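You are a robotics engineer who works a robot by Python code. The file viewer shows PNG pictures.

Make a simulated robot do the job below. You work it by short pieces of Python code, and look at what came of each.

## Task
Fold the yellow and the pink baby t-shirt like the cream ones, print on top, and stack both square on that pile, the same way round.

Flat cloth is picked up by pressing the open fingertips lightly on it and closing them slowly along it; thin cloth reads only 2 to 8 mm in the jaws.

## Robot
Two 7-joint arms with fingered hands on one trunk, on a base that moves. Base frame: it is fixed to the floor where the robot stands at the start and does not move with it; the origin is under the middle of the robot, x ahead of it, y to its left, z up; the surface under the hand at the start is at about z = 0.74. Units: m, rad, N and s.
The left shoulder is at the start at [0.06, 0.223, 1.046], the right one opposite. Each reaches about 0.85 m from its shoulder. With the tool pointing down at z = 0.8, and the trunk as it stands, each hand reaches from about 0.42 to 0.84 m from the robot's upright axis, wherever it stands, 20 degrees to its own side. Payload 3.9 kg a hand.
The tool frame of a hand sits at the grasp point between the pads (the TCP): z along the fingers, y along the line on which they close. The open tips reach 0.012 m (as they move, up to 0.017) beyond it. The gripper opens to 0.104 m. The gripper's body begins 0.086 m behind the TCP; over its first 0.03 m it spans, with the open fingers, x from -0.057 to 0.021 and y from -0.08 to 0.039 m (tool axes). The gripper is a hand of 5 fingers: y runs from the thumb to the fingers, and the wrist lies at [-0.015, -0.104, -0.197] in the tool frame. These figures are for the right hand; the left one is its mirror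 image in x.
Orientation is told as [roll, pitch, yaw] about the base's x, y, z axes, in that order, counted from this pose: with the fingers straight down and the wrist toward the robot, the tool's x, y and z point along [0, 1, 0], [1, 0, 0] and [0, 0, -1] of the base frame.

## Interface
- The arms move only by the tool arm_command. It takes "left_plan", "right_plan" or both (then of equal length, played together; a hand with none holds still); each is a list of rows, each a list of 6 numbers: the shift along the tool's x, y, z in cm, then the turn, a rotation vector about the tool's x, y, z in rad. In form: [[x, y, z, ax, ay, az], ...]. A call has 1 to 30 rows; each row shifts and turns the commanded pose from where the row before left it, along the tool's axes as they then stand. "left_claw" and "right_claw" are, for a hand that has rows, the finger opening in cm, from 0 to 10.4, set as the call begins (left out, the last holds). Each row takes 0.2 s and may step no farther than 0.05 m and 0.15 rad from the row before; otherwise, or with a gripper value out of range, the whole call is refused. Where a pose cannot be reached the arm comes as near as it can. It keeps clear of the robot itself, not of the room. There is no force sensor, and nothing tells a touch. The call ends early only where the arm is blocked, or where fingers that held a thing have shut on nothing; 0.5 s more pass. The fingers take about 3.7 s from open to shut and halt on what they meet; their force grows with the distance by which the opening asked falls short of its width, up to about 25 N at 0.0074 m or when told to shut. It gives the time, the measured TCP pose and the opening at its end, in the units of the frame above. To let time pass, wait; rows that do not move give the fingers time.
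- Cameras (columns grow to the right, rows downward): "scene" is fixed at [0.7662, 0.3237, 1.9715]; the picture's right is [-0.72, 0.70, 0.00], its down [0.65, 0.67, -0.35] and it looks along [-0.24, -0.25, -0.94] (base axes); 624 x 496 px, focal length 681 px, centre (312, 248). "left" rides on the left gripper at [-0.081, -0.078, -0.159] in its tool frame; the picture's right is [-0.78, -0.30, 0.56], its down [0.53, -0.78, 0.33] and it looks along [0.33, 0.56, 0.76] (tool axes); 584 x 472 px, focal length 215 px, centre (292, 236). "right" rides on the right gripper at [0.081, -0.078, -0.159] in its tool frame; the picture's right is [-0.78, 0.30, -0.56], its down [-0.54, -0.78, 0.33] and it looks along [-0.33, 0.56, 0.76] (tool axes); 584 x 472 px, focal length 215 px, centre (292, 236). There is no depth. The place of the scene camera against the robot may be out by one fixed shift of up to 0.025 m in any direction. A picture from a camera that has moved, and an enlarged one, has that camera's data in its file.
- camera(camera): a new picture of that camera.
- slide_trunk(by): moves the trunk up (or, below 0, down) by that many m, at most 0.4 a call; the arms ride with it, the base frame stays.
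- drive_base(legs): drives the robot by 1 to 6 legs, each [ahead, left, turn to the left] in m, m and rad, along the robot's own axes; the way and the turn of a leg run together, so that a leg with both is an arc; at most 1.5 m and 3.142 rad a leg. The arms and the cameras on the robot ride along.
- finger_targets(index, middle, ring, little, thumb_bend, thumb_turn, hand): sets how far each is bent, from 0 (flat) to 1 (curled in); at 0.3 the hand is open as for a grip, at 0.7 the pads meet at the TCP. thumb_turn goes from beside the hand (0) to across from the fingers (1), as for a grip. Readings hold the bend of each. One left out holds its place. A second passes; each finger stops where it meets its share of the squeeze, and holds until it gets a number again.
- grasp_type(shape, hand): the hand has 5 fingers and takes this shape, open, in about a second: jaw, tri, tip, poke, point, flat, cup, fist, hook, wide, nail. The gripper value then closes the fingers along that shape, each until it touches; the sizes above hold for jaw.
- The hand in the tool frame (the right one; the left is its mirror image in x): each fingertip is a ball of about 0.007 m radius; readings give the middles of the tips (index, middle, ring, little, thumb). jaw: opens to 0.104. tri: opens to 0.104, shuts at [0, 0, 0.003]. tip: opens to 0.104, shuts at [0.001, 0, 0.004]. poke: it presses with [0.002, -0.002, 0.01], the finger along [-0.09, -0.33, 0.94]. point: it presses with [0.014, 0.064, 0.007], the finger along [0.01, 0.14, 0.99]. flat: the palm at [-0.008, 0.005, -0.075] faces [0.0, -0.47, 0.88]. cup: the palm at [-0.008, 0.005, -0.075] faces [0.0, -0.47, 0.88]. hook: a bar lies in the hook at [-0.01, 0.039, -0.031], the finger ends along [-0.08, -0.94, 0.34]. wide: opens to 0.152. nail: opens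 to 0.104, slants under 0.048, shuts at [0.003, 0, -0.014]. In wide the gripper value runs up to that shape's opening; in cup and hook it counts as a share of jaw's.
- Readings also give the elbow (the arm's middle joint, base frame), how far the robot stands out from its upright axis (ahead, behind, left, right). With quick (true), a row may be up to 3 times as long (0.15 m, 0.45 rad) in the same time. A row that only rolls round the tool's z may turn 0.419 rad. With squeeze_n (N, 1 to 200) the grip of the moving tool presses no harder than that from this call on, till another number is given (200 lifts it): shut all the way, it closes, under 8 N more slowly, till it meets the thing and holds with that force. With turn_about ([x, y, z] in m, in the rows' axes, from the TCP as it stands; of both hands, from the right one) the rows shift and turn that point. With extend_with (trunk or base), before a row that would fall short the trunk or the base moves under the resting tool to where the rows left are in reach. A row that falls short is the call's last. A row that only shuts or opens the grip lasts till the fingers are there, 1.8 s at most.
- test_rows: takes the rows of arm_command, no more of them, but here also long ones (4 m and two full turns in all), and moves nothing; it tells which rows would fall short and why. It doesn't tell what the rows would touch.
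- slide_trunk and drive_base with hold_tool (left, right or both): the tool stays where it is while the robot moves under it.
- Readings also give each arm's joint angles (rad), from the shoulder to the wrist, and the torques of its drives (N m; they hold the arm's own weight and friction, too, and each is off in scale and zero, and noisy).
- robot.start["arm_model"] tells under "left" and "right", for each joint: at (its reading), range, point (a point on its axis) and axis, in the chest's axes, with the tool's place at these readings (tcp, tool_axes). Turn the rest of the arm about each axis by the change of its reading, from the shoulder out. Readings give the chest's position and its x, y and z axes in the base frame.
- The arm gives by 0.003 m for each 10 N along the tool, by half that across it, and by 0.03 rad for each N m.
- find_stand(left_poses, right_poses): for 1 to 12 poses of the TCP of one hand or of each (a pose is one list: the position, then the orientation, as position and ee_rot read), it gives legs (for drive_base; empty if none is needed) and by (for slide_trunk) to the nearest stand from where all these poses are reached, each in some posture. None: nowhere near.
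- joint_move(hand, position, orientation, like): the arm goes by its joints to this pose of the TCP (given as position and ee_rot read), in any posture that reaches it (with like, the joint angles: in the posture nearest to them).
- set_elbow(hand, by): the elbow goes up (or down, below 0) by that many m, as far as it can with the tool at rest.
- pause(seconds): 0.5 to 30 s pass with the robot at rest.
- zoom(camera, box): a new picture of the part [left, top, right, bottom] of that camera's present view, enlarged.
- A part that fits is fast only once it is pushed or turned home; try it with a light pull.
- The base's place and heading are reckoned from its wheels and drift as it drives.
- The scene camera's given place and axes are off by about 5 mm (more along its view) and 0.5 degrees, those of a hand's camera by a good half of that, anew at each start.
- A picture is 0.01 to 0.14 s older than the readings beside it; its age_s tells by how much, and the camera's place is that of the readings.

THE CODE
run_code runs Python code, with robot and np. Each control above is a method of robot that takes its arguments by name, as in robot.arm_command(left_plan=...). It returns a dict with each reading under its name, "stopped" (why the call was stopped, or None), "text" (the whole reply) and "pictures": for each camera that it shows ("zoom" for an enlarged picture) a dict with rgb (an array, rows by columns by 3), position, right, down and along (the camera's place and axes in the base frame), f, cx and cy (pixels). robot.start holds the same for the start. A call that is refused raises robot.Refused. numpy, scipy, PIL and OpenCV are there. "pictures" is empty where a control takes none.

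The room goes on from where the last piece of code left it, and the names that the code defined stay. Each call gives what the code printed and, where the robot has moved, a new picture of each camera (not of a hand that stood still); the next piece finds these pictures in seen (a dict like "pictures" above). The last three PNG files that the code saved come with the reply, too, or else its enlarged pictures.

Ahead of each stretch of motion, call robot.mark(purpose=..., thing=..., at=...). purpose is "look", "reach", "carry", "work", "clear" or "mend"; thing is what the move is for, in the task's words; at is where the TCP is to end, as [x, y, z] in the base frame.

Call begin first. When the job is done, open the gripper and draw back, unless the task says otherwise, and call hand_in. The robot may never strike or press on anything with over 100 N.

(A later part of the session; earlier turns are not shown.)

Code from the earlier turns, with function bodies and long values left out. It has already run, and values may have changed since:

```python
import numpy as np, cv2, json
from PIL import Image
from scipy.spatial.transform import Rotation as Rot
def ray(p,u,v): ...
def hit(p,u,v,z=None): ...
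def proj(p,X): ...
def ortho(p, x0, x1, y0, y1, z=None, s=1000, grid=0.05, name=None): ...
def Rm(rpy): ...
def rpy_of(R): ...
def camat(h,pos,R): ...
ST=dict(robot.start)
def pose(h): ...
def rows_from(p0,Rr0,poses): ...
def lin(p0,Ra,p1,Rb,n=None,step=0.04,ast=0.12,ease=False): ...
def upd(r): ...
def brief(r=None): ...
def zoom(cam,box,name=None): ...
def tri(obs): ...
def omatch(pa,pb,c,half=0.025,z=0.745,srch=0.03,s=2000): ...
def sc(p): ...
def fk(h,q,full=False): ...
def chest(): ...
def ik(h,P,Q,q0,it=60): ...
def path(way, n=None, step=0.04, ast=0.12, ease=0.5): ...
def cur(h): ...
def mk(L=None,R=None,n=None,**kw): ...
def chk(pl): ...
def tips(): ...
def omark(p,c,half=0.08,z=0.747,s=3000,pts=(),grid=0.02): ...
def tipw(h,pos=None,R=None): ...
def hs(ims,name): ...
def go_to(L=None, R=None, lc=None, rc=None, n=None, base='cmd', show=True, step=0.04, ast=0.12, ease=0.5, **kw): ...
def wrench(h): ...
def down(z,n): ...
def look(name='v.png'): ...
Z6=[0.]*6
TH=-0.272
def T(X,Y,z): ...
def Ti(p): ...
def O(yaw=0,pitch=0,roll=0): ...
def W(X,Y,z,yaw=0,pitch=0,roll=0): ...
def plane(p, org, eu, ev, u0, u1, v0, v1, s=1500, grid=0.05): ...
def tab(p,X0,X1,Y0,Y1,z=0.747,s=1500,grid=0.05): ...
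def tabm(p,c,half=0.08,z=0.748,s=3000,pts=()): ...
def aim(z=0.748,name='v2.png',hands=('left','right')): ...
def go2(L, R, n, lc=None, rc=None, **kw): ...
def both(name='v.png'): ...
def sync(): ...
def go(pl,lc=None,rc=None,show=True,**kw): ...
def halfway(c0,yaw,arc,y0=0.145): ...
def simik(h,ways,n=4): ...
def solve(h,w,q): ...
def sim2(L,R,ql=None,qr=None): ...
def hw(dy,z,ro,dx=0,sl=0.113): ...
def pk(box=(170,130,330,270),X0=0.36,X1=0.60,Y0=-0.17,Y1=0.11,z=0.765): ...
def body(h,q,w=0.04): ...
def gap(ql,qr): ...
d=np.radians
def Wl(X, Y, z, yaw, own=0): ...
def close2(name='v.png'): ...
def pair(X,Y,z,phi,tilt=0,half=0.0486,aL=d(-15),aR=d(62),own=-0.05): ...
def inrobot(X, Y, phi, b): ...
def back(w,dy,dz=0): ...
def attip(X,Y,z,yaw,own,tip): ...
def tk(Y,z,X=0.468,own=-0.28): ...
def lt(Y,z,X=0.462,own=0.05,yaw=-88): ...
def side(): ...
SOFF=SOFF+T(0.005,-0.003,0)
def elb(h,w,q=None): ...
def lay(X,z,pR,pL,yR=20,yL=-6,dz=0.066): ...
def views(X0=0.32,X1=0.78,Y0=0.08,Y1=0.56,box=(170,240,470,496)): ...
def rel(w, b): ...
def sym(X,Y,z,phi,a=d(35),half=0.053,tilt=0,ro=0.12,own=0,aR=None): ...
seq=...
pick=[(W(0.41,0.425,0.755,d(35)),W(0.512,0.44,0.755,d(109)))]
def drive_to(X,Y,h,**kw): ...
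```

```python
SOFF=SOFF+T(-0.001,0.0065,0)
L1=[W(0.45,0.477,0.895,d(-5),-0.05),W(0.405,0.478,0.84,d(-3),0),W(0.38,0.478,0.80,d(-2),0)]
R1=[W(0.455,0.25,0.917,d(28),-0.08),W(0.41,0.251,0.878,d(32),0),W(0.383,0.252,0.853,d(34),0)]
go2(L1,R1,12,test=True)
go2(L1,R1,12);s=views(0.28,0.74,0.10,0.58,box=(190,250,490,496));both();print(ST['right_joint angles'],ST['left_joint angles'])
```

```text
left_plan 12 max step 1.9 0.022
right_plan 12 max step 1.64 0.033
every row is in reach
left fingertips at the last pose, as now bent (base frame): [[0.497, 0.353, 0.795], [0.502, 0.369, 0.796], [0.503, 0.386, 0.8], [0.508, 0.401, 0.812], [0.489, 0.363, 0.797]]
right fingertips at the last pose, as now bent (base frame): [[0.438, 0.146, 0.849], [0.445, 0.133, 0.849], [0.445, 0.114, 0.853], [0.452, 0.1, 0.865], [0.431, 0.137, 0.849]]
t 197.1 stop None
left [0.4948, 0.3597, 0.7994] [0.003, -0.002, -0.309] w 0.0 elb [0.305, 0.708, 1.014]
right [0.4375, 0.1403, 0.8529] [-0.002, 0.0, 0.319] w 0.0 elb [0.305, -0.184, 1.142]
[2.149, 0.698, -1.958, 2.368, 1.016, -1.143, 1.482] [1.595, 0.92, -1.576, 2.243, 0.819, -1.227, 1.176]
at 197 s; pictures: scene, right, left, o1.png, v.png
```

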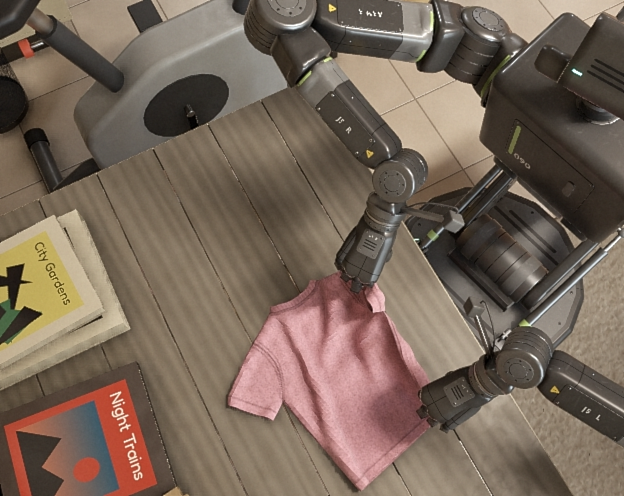

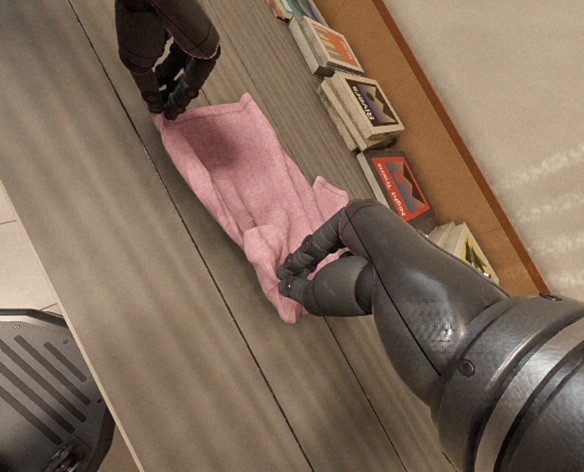

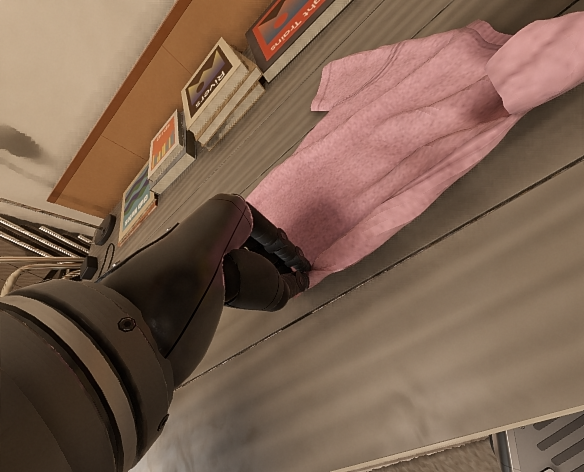

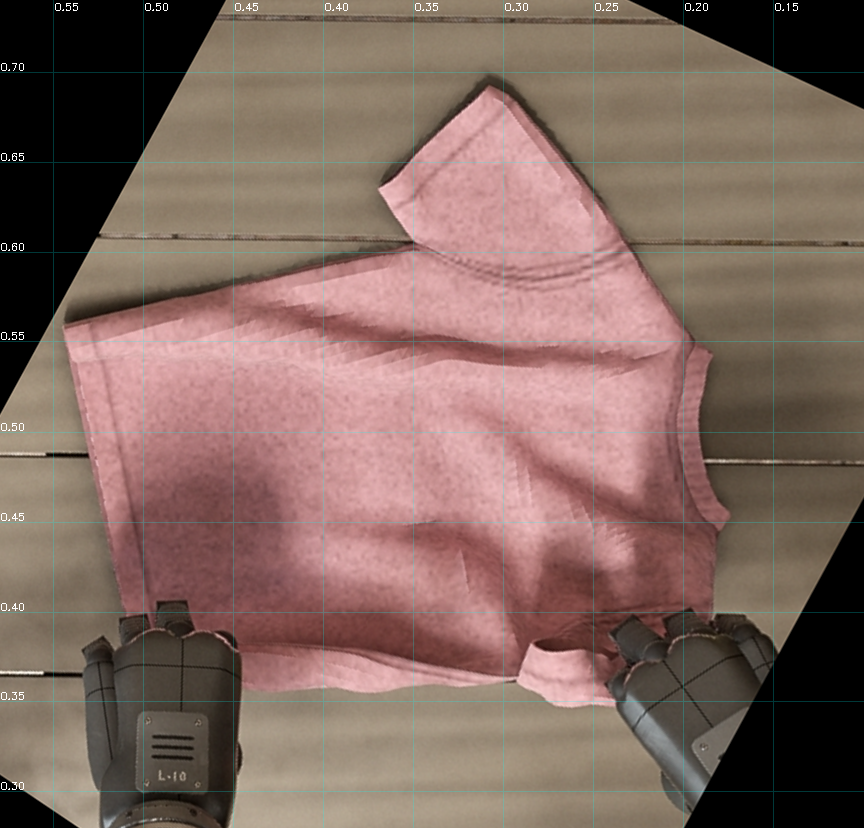

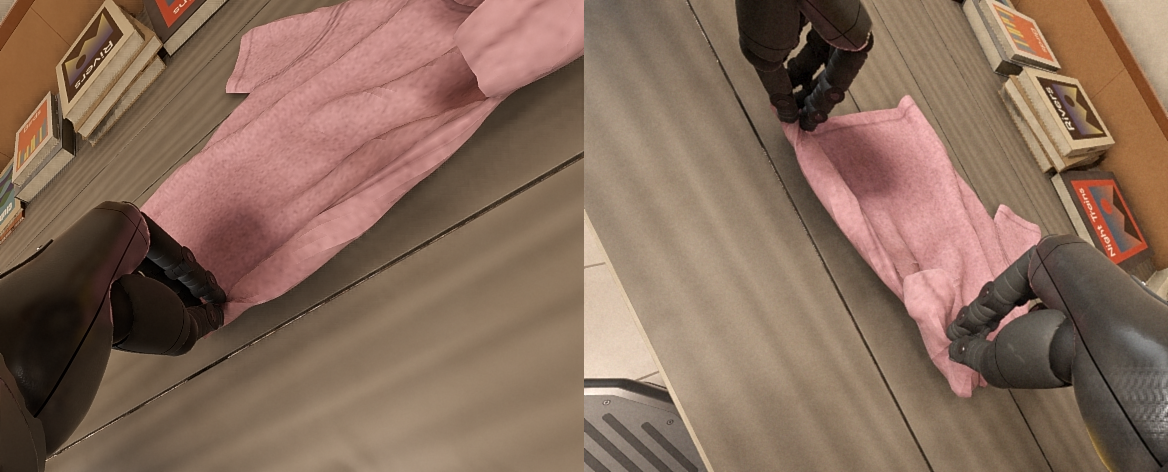

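```python
C0=np.array([0.499,0.18]);PH=d(11.6)
def S(u,v,z,yaw=0,pitch=0,roll=0):
    eu=np.array([-np.sin(PH),np.cos(PH)]);ev=np.array([np.cos(PH),np.sin(PH)]);p=C0+u*eu+v*ev
    R=Rot.from_euler('z',TH+PH)*Rot.from_euler('x',roll)*Rot.from_euler('y',pitch)*Rot.from_euler('z',yaw)
    return (T(p[0],p[1],z),R.as_euler('xyz'))
L1=[S(0.318,-0.066,0.788,d(-10),-0.12),S(0.319,-0.06,0.781,d(-8),-0.28),S(0.32,-0.052,0.773,d(-6),-0.42)]
R1=[S(0.094,-0.06,0.843,d(25),-0.15),S(0.094,-0.02,0.823,d(27),-0.32),S(0.095,0.010,0.788,d(29),-0.45)]
go2(L1,R1,11,test=True)
robot.mark(purpose='work',thing='pink t-shirt',at=list(R1[-1][0]))
go2(L1,R1,11)
def sv(box=(200,260,470,496),z=0.752,u0=-0.04,u1=0.39,v0=-0.13,v1=0.25,name='o1.png'):
    s=sc(zoom('scene',box));eu=T(-np.sin(PH),np.cos(PH),0);ev=T(np.cos(PH),np.sin(PH),0)
    im=plane(s,T(C0[0],C0[1],z),ev,eu,v0,v1,u0,u1,s=2200,grid=0.025)
    if name:Image.fromarray(im).save(name)
    return im
sv();both();
```

```text
left_plan 11 max step 0.47 0.054
right_plan 11 max step 1.46 0.057
every row is in reach
left fingertips at the last pose, as now bent (base frame): [[0.505, 0.357, 0.77], [0.506, 0.374, 0.771], [0.504, 0.391, 0.774], [0.502, 0.407, 0.786], [0.495, 0.366, 0.768]]
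right fingertips at the last pose, as now bent (base frame): [[0.548, 0.14, 0.784], [0.555, 0.127, 0.788], [0.555, 0.109, 0.793], [0.559, 0.096, 0.809], [0.543, 0.129, 0.782]]
t 200.0 stop None
left [0.4996, 0.3641, 0.7731] [0.049, -0.421, -0.187] w 0.0 elb [0.288, 0.71, 0.96]
right [0.5464, 0.1332, 0.7877] [-0.23, -0.393, 0.483] w 0.0 elb [0.325, -0.182, 1.057]
at 200 s; pictures: scene, right, left, o1.png, v.png
```

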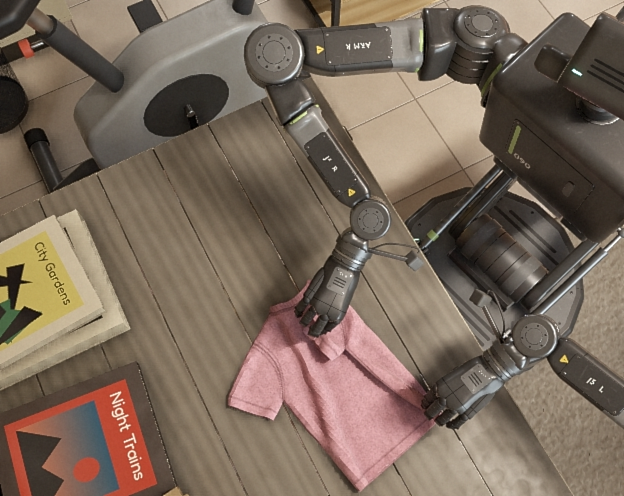

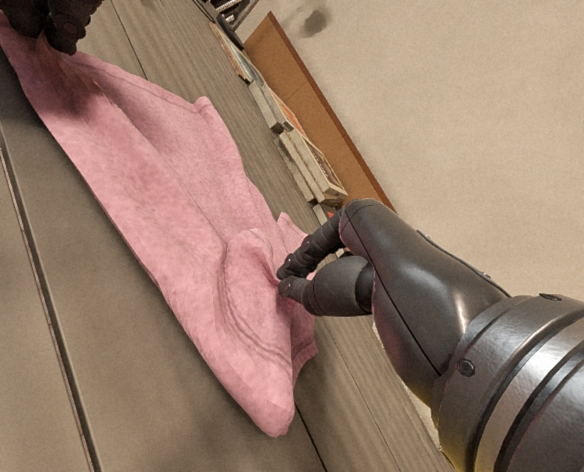

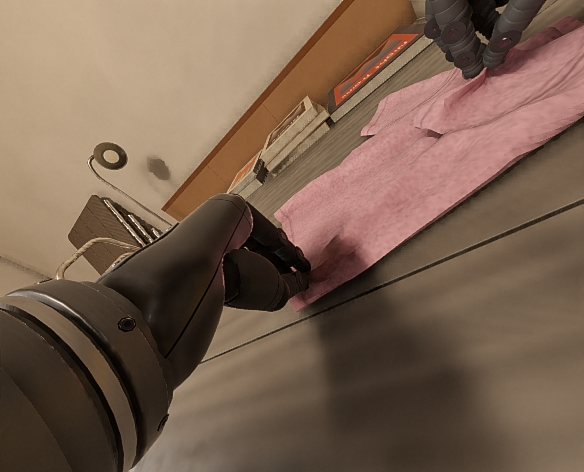

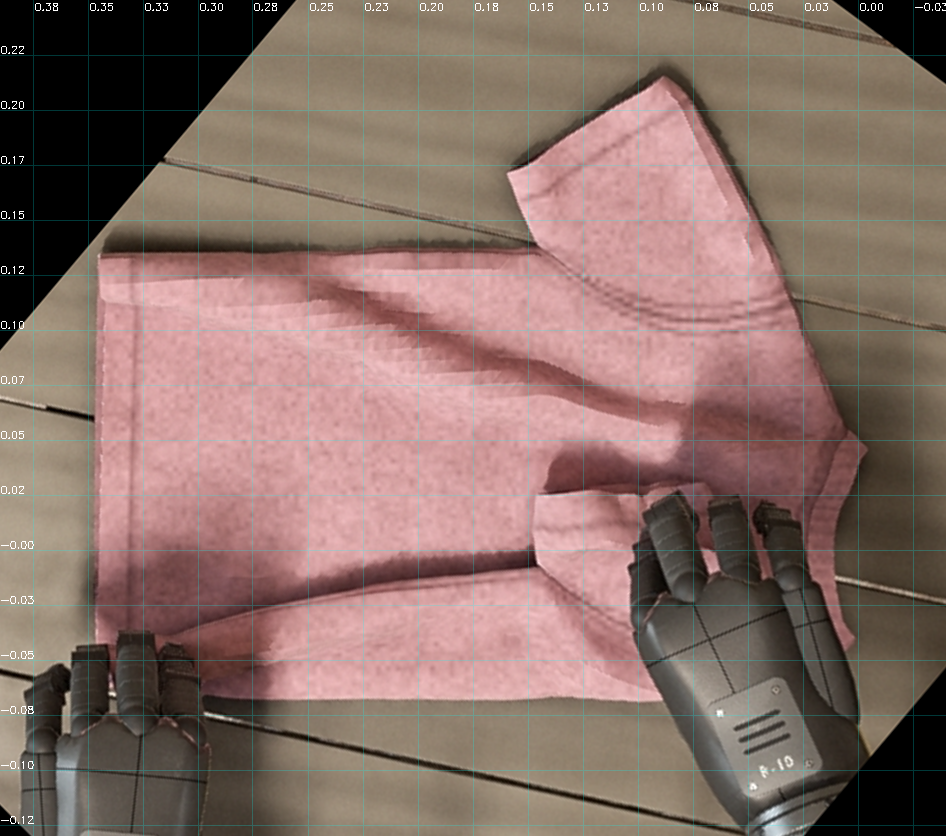

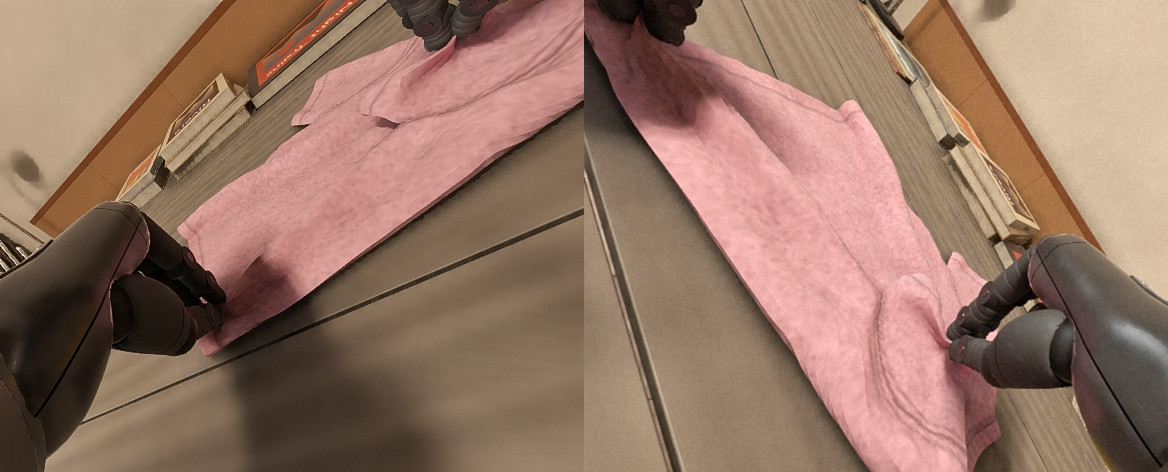

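```python
robot.mark(purpose='clear',thing='pink t-shirt',at=list(S(0.095,0.015,0.80)[0]))
go2([S(0.32,-0.046,0.775,d(-6),-0.35)],[S(0.095,0.014,0.79,d(29),-0.4)],6,lc=2.8,rc=3.0,ease=0)
sv();both();
```

```text
t 201.7 stop None
left [0.5053, 0.3632, 0.7746] [0.038, -0.353, -0.181] w 0.0308 elb [0.293, 0.709, 0.967]
right [0.5505, 0.1332, 0.79] [-0.204, -0.351, 0.475] w 0.0312 elb [0.325, -0.181, 1.066]
at 202 s; pictures: scene, right, left, o1.png, v.png
```

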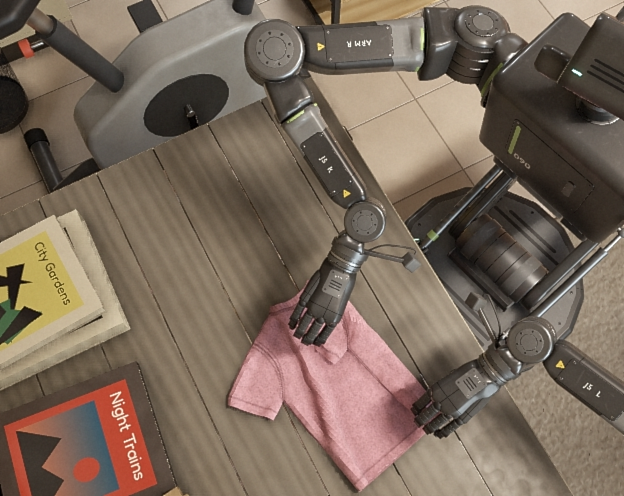

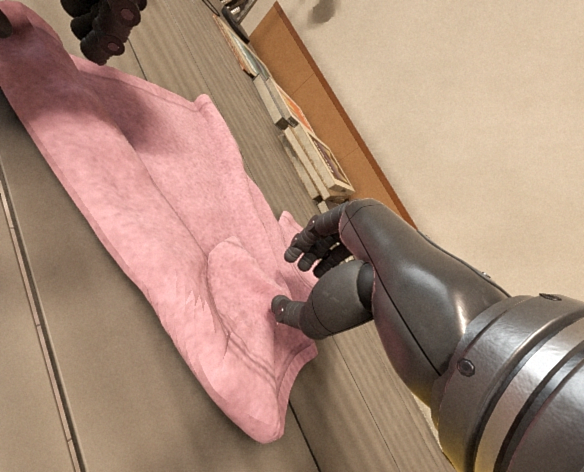

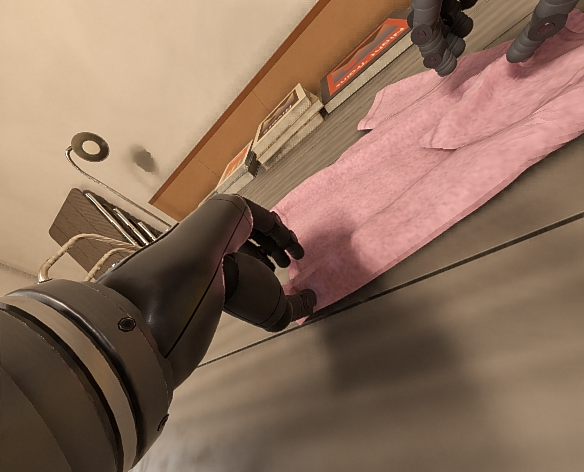

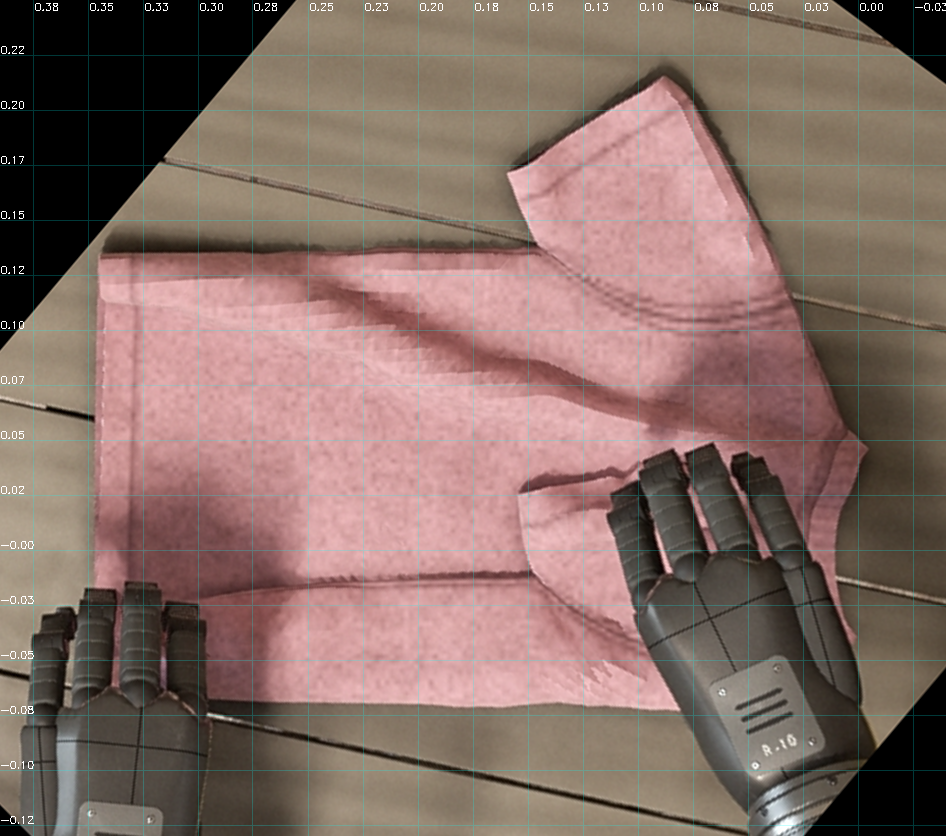

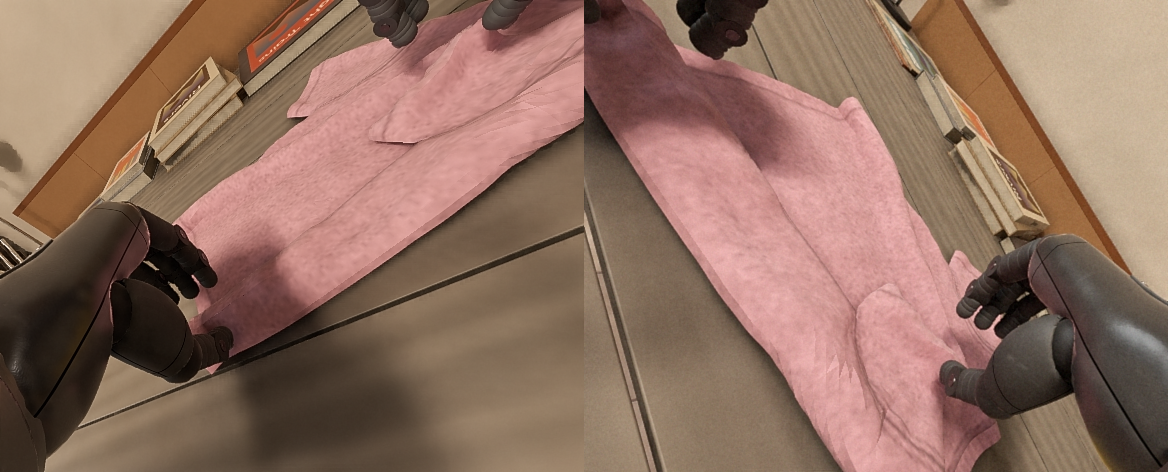

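```python
L1=[S(0.32,-0.04,0.80,d(-6),-0.25),S(0.319,0.05,0.805,d(-4),-0.08),S(0.317,0.110,0.78,d(-2),0)]
R1=[S(0.095,0.025,0.812,d(29),-0.3),S(0.095,0.12,0.812,d(30),-0.1),S(0.0954,0.179,0.78,d(31),0)]
robot.mark(purpose='reach',thing='pink t-shirt',at=list(R1[-1][0]))
go2(L1,R1,10,lc=2.8,rc=3.0);aim();sv();
```

```text
t 204.1 stop None
left [0.6614, 0.3498, 0.7803] [-0.002, 0.0, -0.103] w 0.0308 elb [0.366, 0.631, 1.003]
right [0.715, 0.1224, 0.7802] [0.004, 0.0, 0.473] w 0.0312 elb [0.375, -0.089, 1.078]
at 204 s; pictures: scene, right, left, v2.png, o1.png
```

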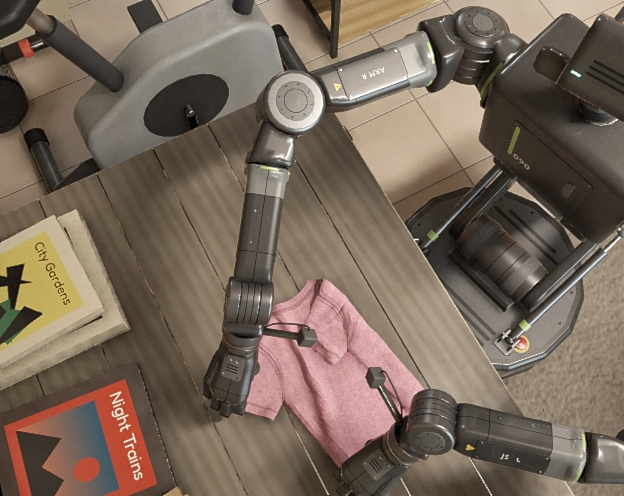

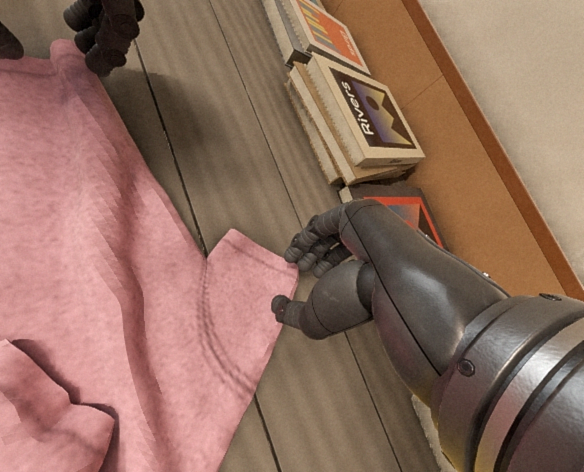

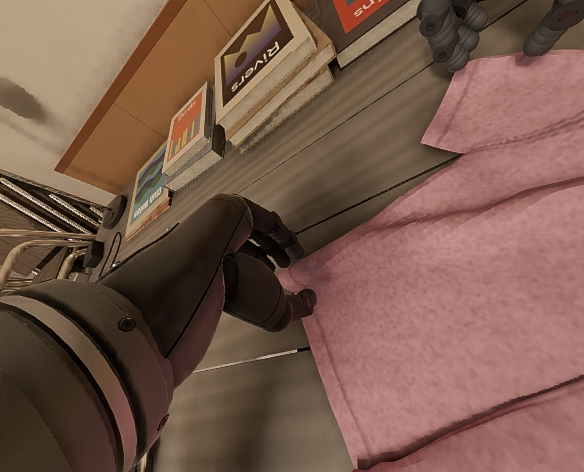

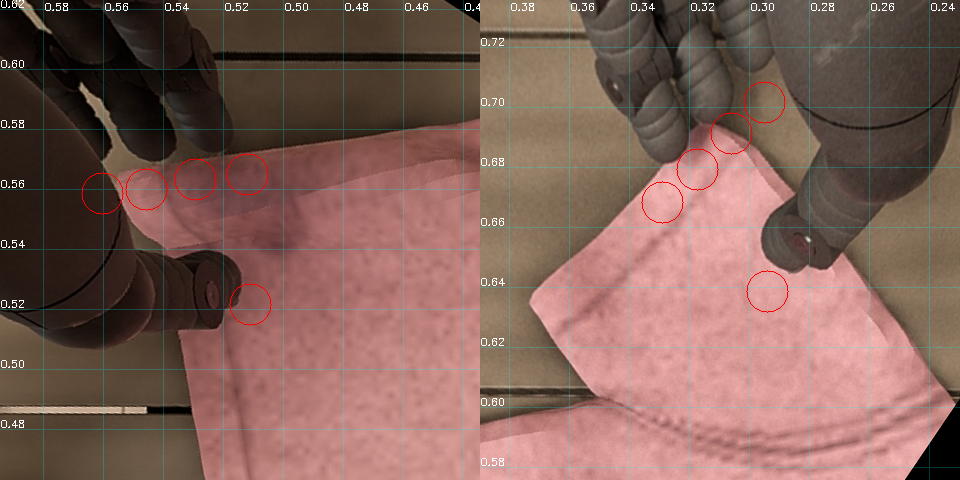

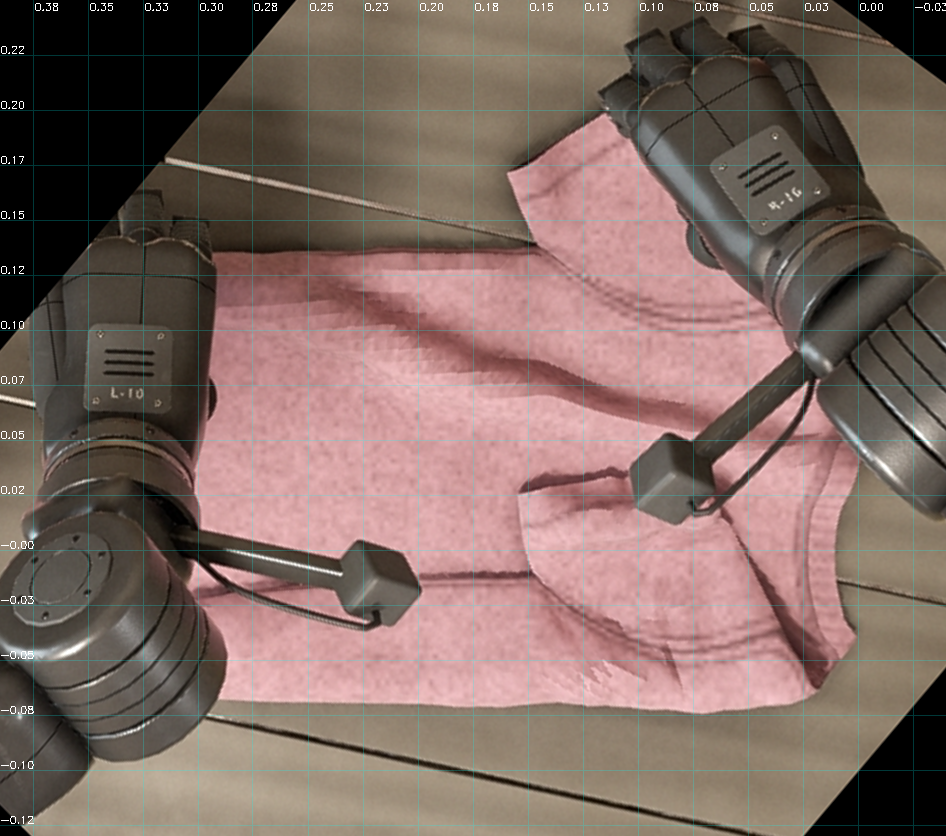

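```python
robot.mark(purpose='reach',thing='pink t-shirt',at=list(S(0.094,0.18,0.751)[0]))
go2([S(0.319,0.111,0.7512,d(-2),0)],[S(0.094,0.18,0.7512,d(31),0)],4,ease=1)
r=go(dict(left_plan=[Z6],right_plan=[Z6]),0,0);tips();look();sv();
```

```text
t 205.5 stop None
left [0.6627, 0.352, 0.7528] [-0.002, -0.004, -0.103] w 0.0274 elb [0.365, 0.628, 0.992]
right [0.7163, 0.121, 0.7532] [0.003, -0.002, 0.471] w 0.0312 elb [0.377, -0.085, 1.06]
t 208.3 stop None
left [0.6622, 0.3513, 0.7528] [-0.002, -0.004, -0.105] w 0.0046 elb [0.365, 0.628, 0.991]
right [0.7165, 0.1209, 0.7544] [0.002, -0.004, 0.471] w 0.0 elb [0.377, -0.085, 1.06]
left tips tool [[-0.0032, 0.0114, 0.0042], [0.011, 0.0079, 0.0032], [0.0276, 0.0046, -0.0001], [0.0425, 0.0061, -0.012], [-0.0008, -0.0025, -0.0002]]
   base [[0.6732, 0.3469, 0.7487], [0.6712, 0.3614, 0.7496], [0.6697, 0.3783, 0.7529], [0.6727, 0.393, 0.7647], [0.6596, 0.3508, 0.753]] bend [0.67, 0.7, 0.71, 0.71, 0.7, 1.0] tq [15.93, 3.17, 6.96, 0.84, -0.31, 0.26, -0.11]
right tips tool [[0.0045, 0.0061, 0.0051], [-0.0095, 0.0037, 0.0044], [-0.0285, -0.0005, 0.0002], [-0.0419, 0.0007, -0.0115], [-0.0008, -0.0073, 0.0036]]
   base [[0.7199, 0.1277, 0.7493], [0.7241, 0.1141, 0.75], [0.729, 0.0953, 0.7541], [0.7361, 0.0838, 0.7658], [0.7104, 0.1169, 0.7508]] bend [0.68, 0.7, 0.72, 0.72, 0.7, 1.0] tq [15.87, 0.05, 3.34, -1.11, 0.02, 0.3, 0.05]
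at 208 s; pictures: scene, right, left, v.png, o1.png
```

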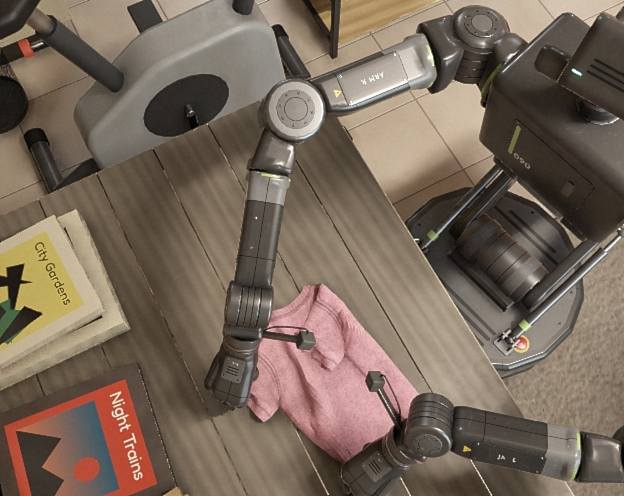

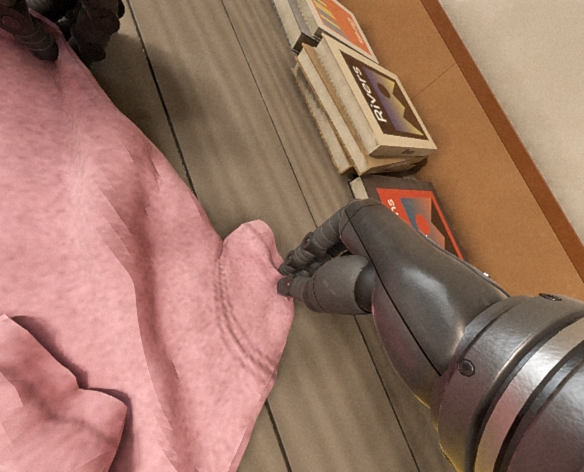

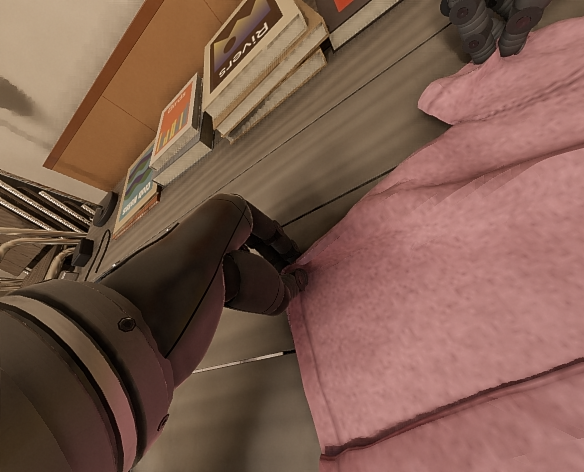

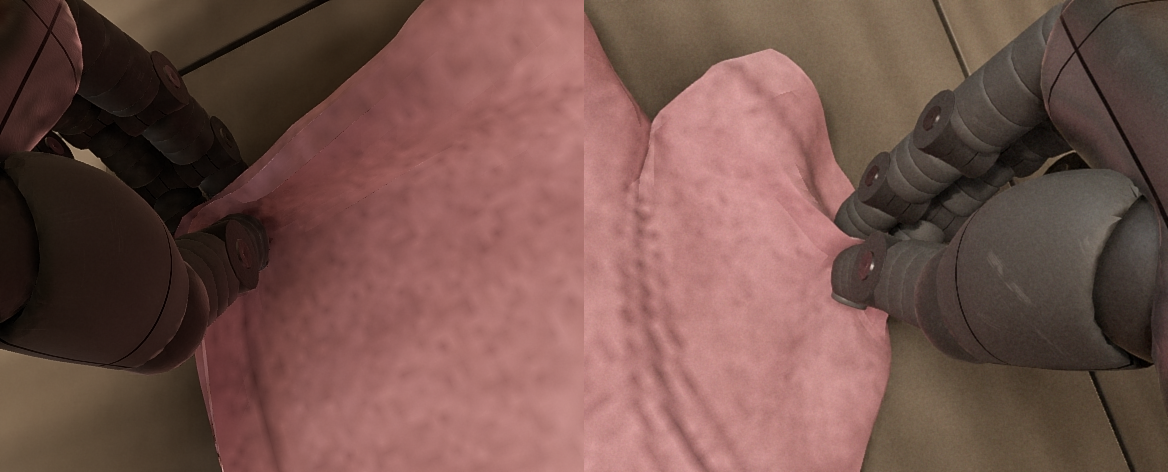

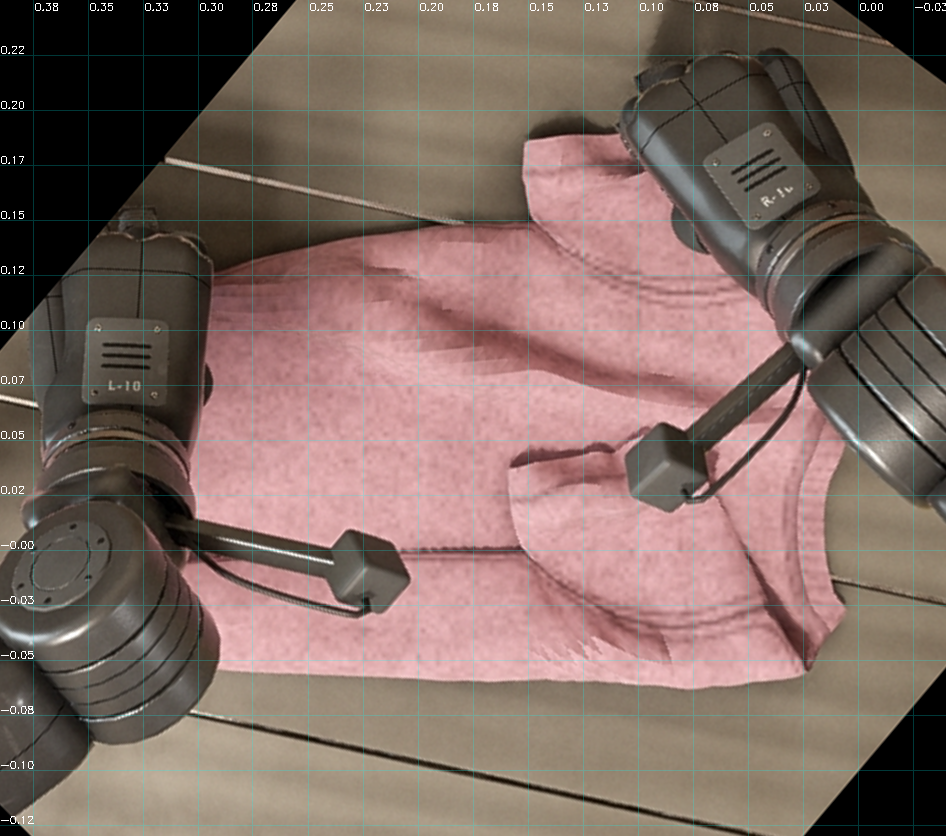

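```python
L1=[S(0.319,0.111,0.768,d(-2),0),S(0.32,0.107,0.784,d(-2),-0.12),S(0.321,0.096,0.789,d(-2),-0.28),S(0.321,0.083,0.783,d(-2),-0.38),S(0.321,0.075,0.771,d(-2),-0.4)]
R1=[S(0.094,0.175,0.783,d(31),0),S(0.095,0.143,0.822,d(31),-0.12),S(0.096,0.092,0.832,d(31),-0.28),S(0.097,0.048,0.812,d(31),-0.4),S(0.097,0.026,0.783,d(31),-0.45)]
go2(L1,R1,17,test=True)
robot.mark(purpose='work',thing='pink t-shirt',at=list(R1[-1][0]))
go2(L1,R1,17);sv(v1=0.15);both();
```

```text
left_plan 17 max step 0.55 0.053
right_plan 17 max step 1.71 0.052
every row is in reach
left fingertips at the last pose, as now bent (base frame): [[0.637, 0.351, 0.772], [0.635, 0.367, 0.772], [0.632, 0.384, 0.773], [0.631, 0.399, 0.785], [0.623, 0.356, 0.769]]
right fingertips at the last pose, as now bent (base frame): [[0.568, 0.141, 0.78], [0.572, 0.127, 0.782], [0.574, 0.109, 0.789], [0.575, 0.097, 0.804], [0.559, 0.131, 0.777]]
t 212.2 stop None
left [0.6257, 0.3565, 0.7712] [0.019, -0.398, -0.106] w 0.0004 elb [0.328, 0.673, 0.966]
right [0.5621, 0.134, 0.7825] [-0.244, -0.381, 0.515] w 0.0 elb [0.324, -0.183, 1.046]
at 212 s; pictures: scene, right, left, o1.png, v.png
```

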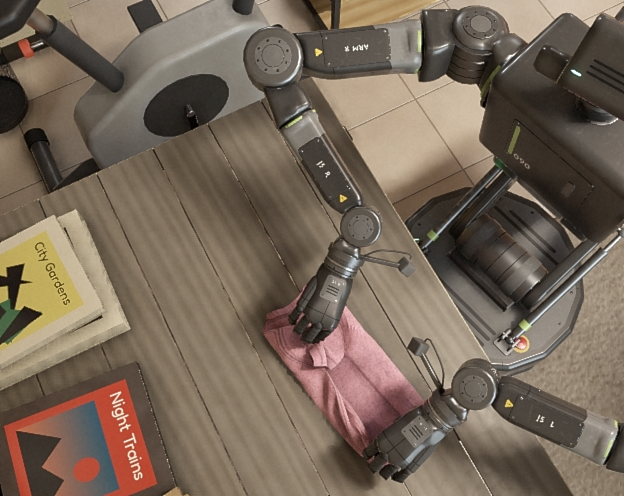

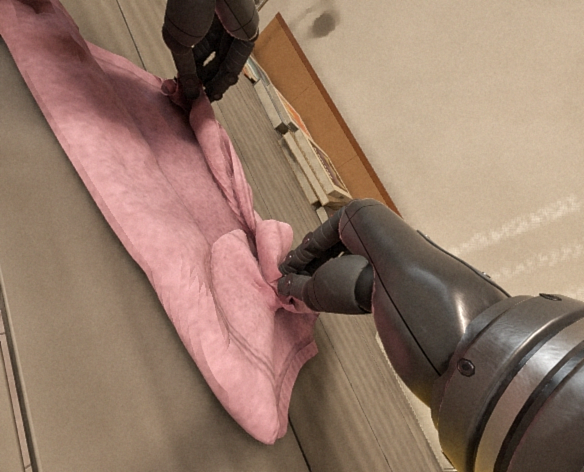

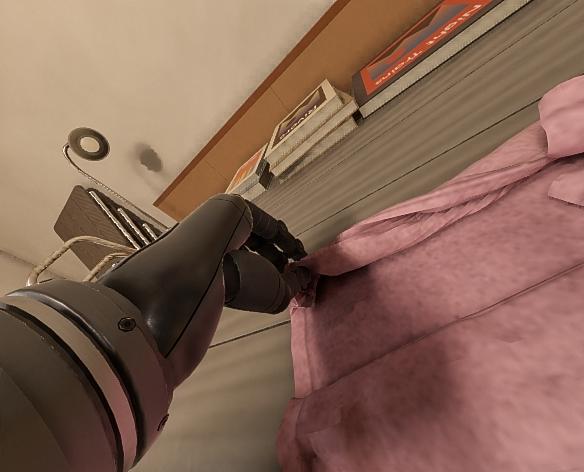

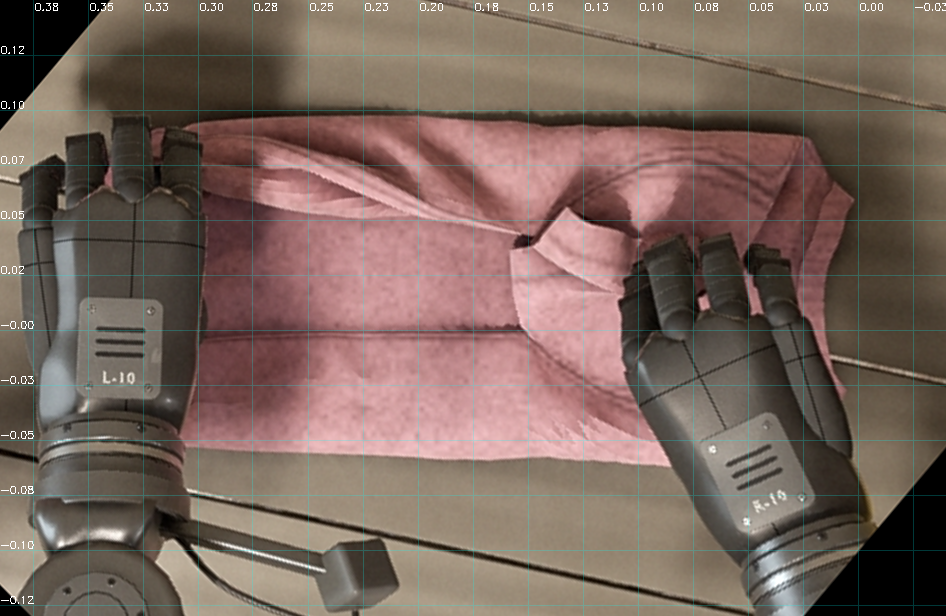

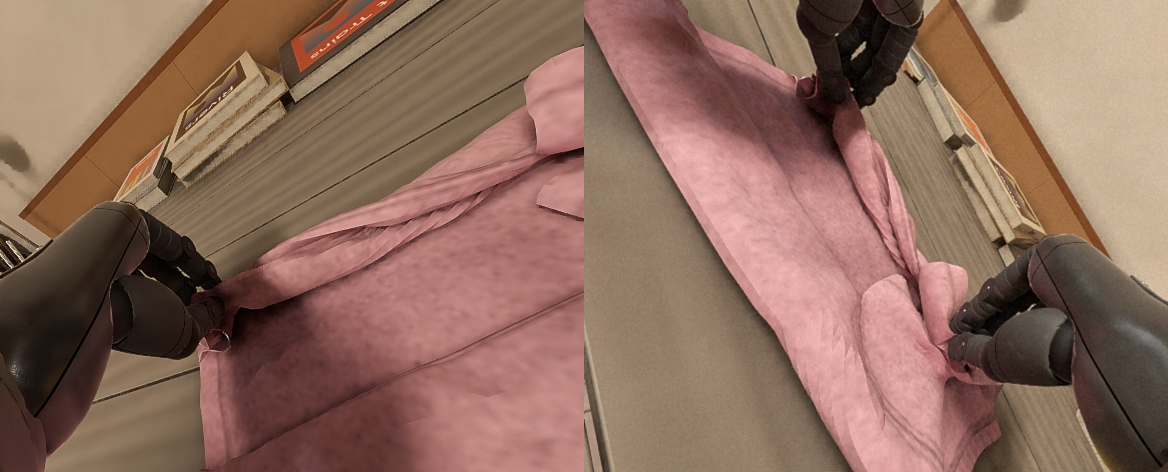

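```python
go2([S(0.321,0.063,0.769,d(-2),-0.38)],[S(0.097,0.014,0.78,d(31),-0.42)],2,ease=0)
robot.mark(purpose='work',thing='pink t-shirt',at=list(S(0.097,-0.05,0.78)[0]))
go2([S(0.321,0.05,0.771,d(-2),-0.15)],[S(0.097,0.0,0.782,d(31),-0.22)],6,lc=2.8,rc=3.0,ease=0)
i1=sv(v1=0.13,v0=-0.1,name=None);both('v0.png')
go2([S(0.321,0.032,0.772,d(-2),-0.02),S(0.321,0.018,0.774,d(-2),0.03),S(0.31,0.015,0.805,d(-8),0)],[S(0.096,-0.03,0.781,d(31),-0.04),S(0.094,-0.058,0.781,d(31),0.03),S(0.085,-0.066,0.81,d(38),0)],9)
i2=sv(v1=0.13,v0=-0.1,name=None);Image.fromarray(np.vstack([i1,i2])).save('o1.png');both();
```

```text
t 213.3 stop None
left [0.6143, 0.3574, 0.7691] [0.016, -0.382, -0.105] w 0.0004 elb [0.325, 0.676, 0.965]
right [0.5505, 0.1353, 0.7795] [-0.225, -0.356, 0.51] w 0.0 elb [0.323, -0.185, 1.045]
t 214.7 stop None
left [0.6006, 0.3578, 0.7706] [0.009, -0.155, -0.103] w 0.0291 elb [0.336, 0.671, 0.99]
right [0.5368, 0.1363, 0.7828] [-0.117, -0.192, 0.482] w 0.0319 elb [0.323, -0.182, 1.077]
t 217.0 stop None
left [0.5652, 0.3494, 0.8051] [0.003, -0.002, -0.208] w 0.0291 elb [0.336, 0.676, 1.013]
right [0.4706, 0.1284, 0.8105] [-0.003, -0.005, 0.588] w 0.0319 elb [0.296, -0.202, 1.12]
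at 217 s; pictures: scene, right, left, v0.png, o1.png, v.png
```

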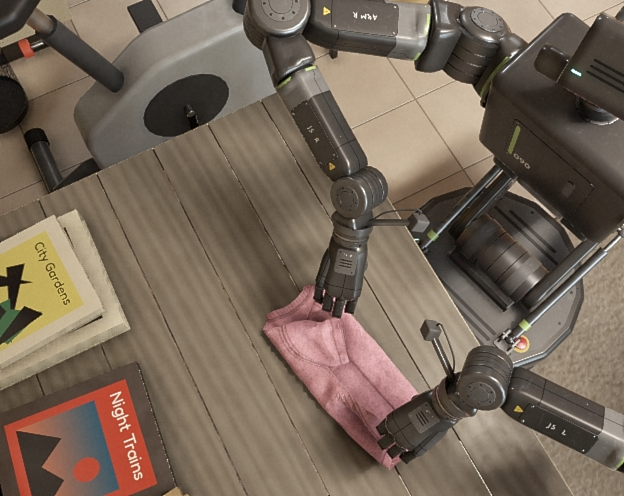

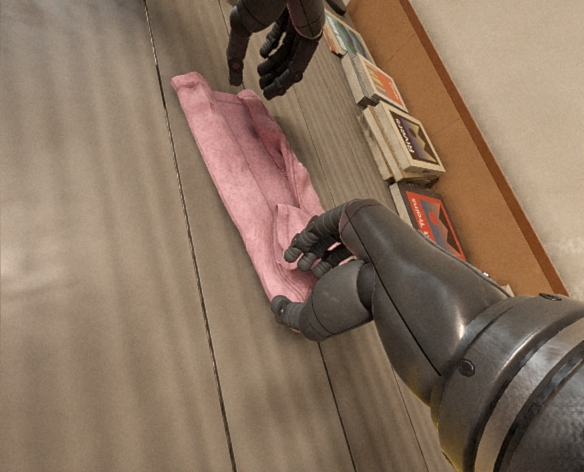

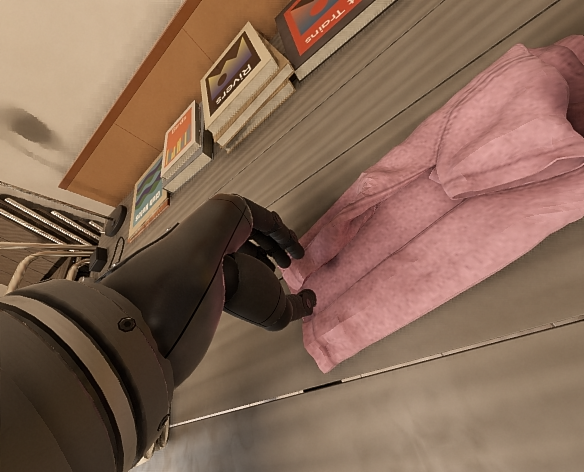

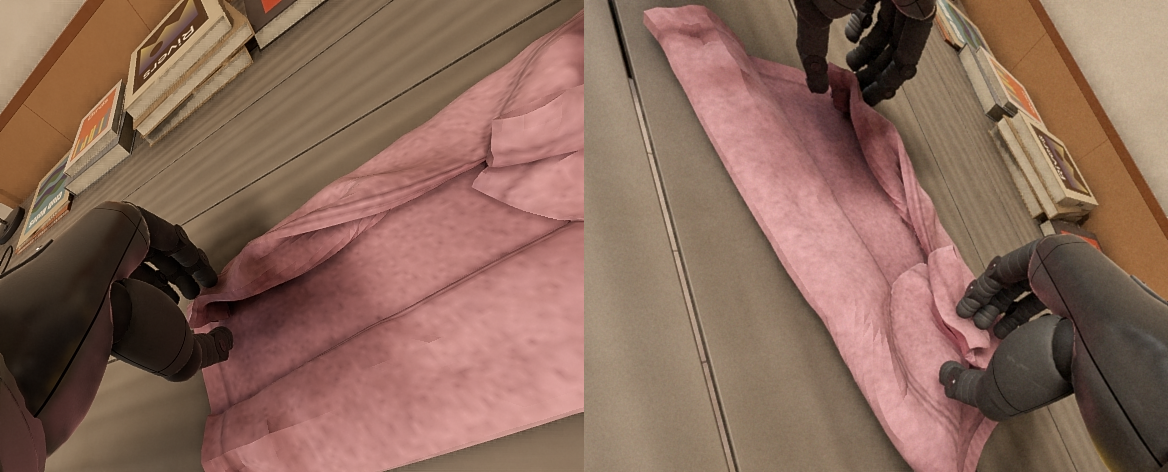

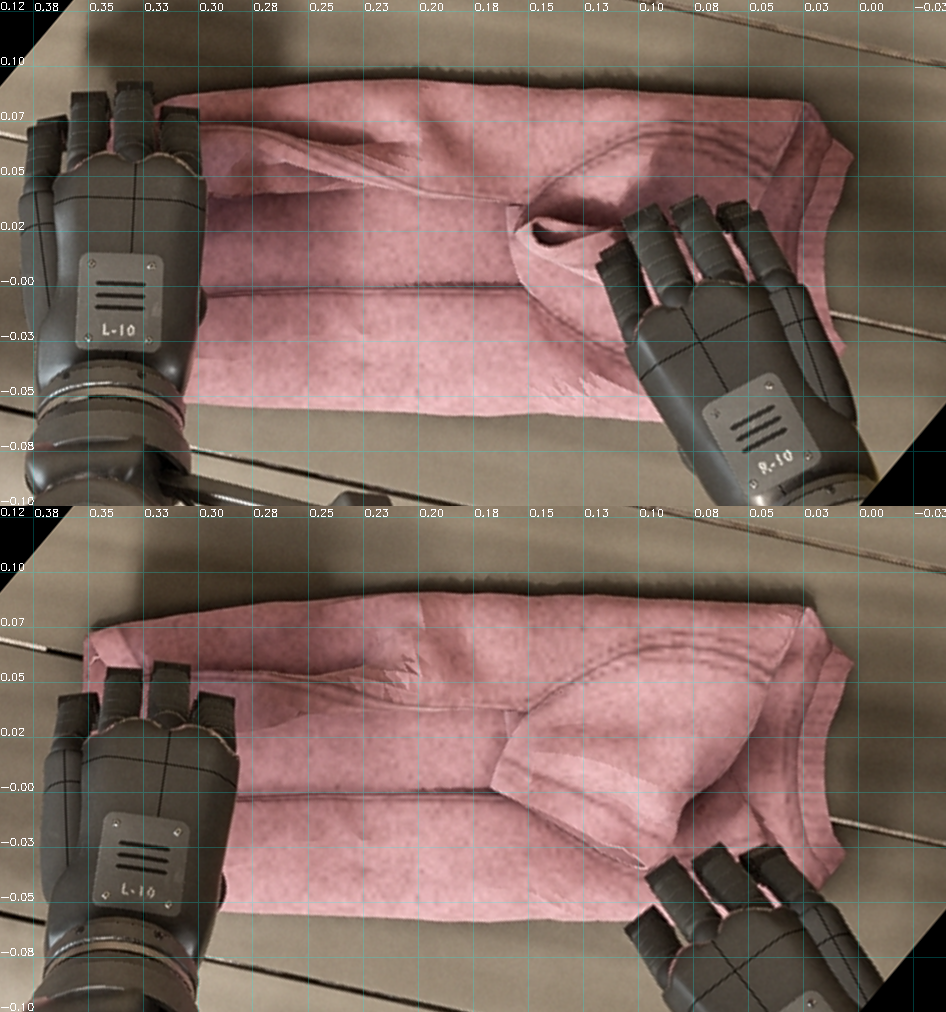

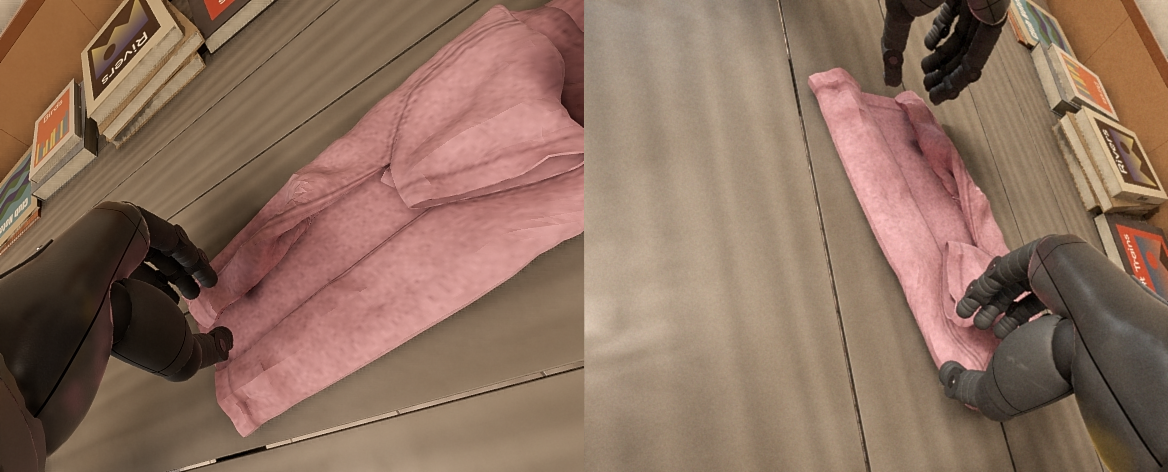

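```python
import inspect
im=sv(u0=-0.06,u1=0.39,v0=-0.14,v1=0.17)
q=zoom('scene',[0,0,624,496],'full.png')
print(ST['left_joint angles'],ST['right_joint angles'],ST['left_elbow'],ST['right_elbow'],ST['trunk travel left (down, up)'])
```

```text
[1.611, 0.787, -1.538, 1.99, 0.867, -1.23, 1.145] [2.089, 0.766, -2.086, 2.224, 0.976, -0.819, 1.101] [0.336, 0.676, 1.013] [0.296, -0.202, 1.12] [-0.17, 0.221]
at 217 s; pictures: o1.png, full.png
```

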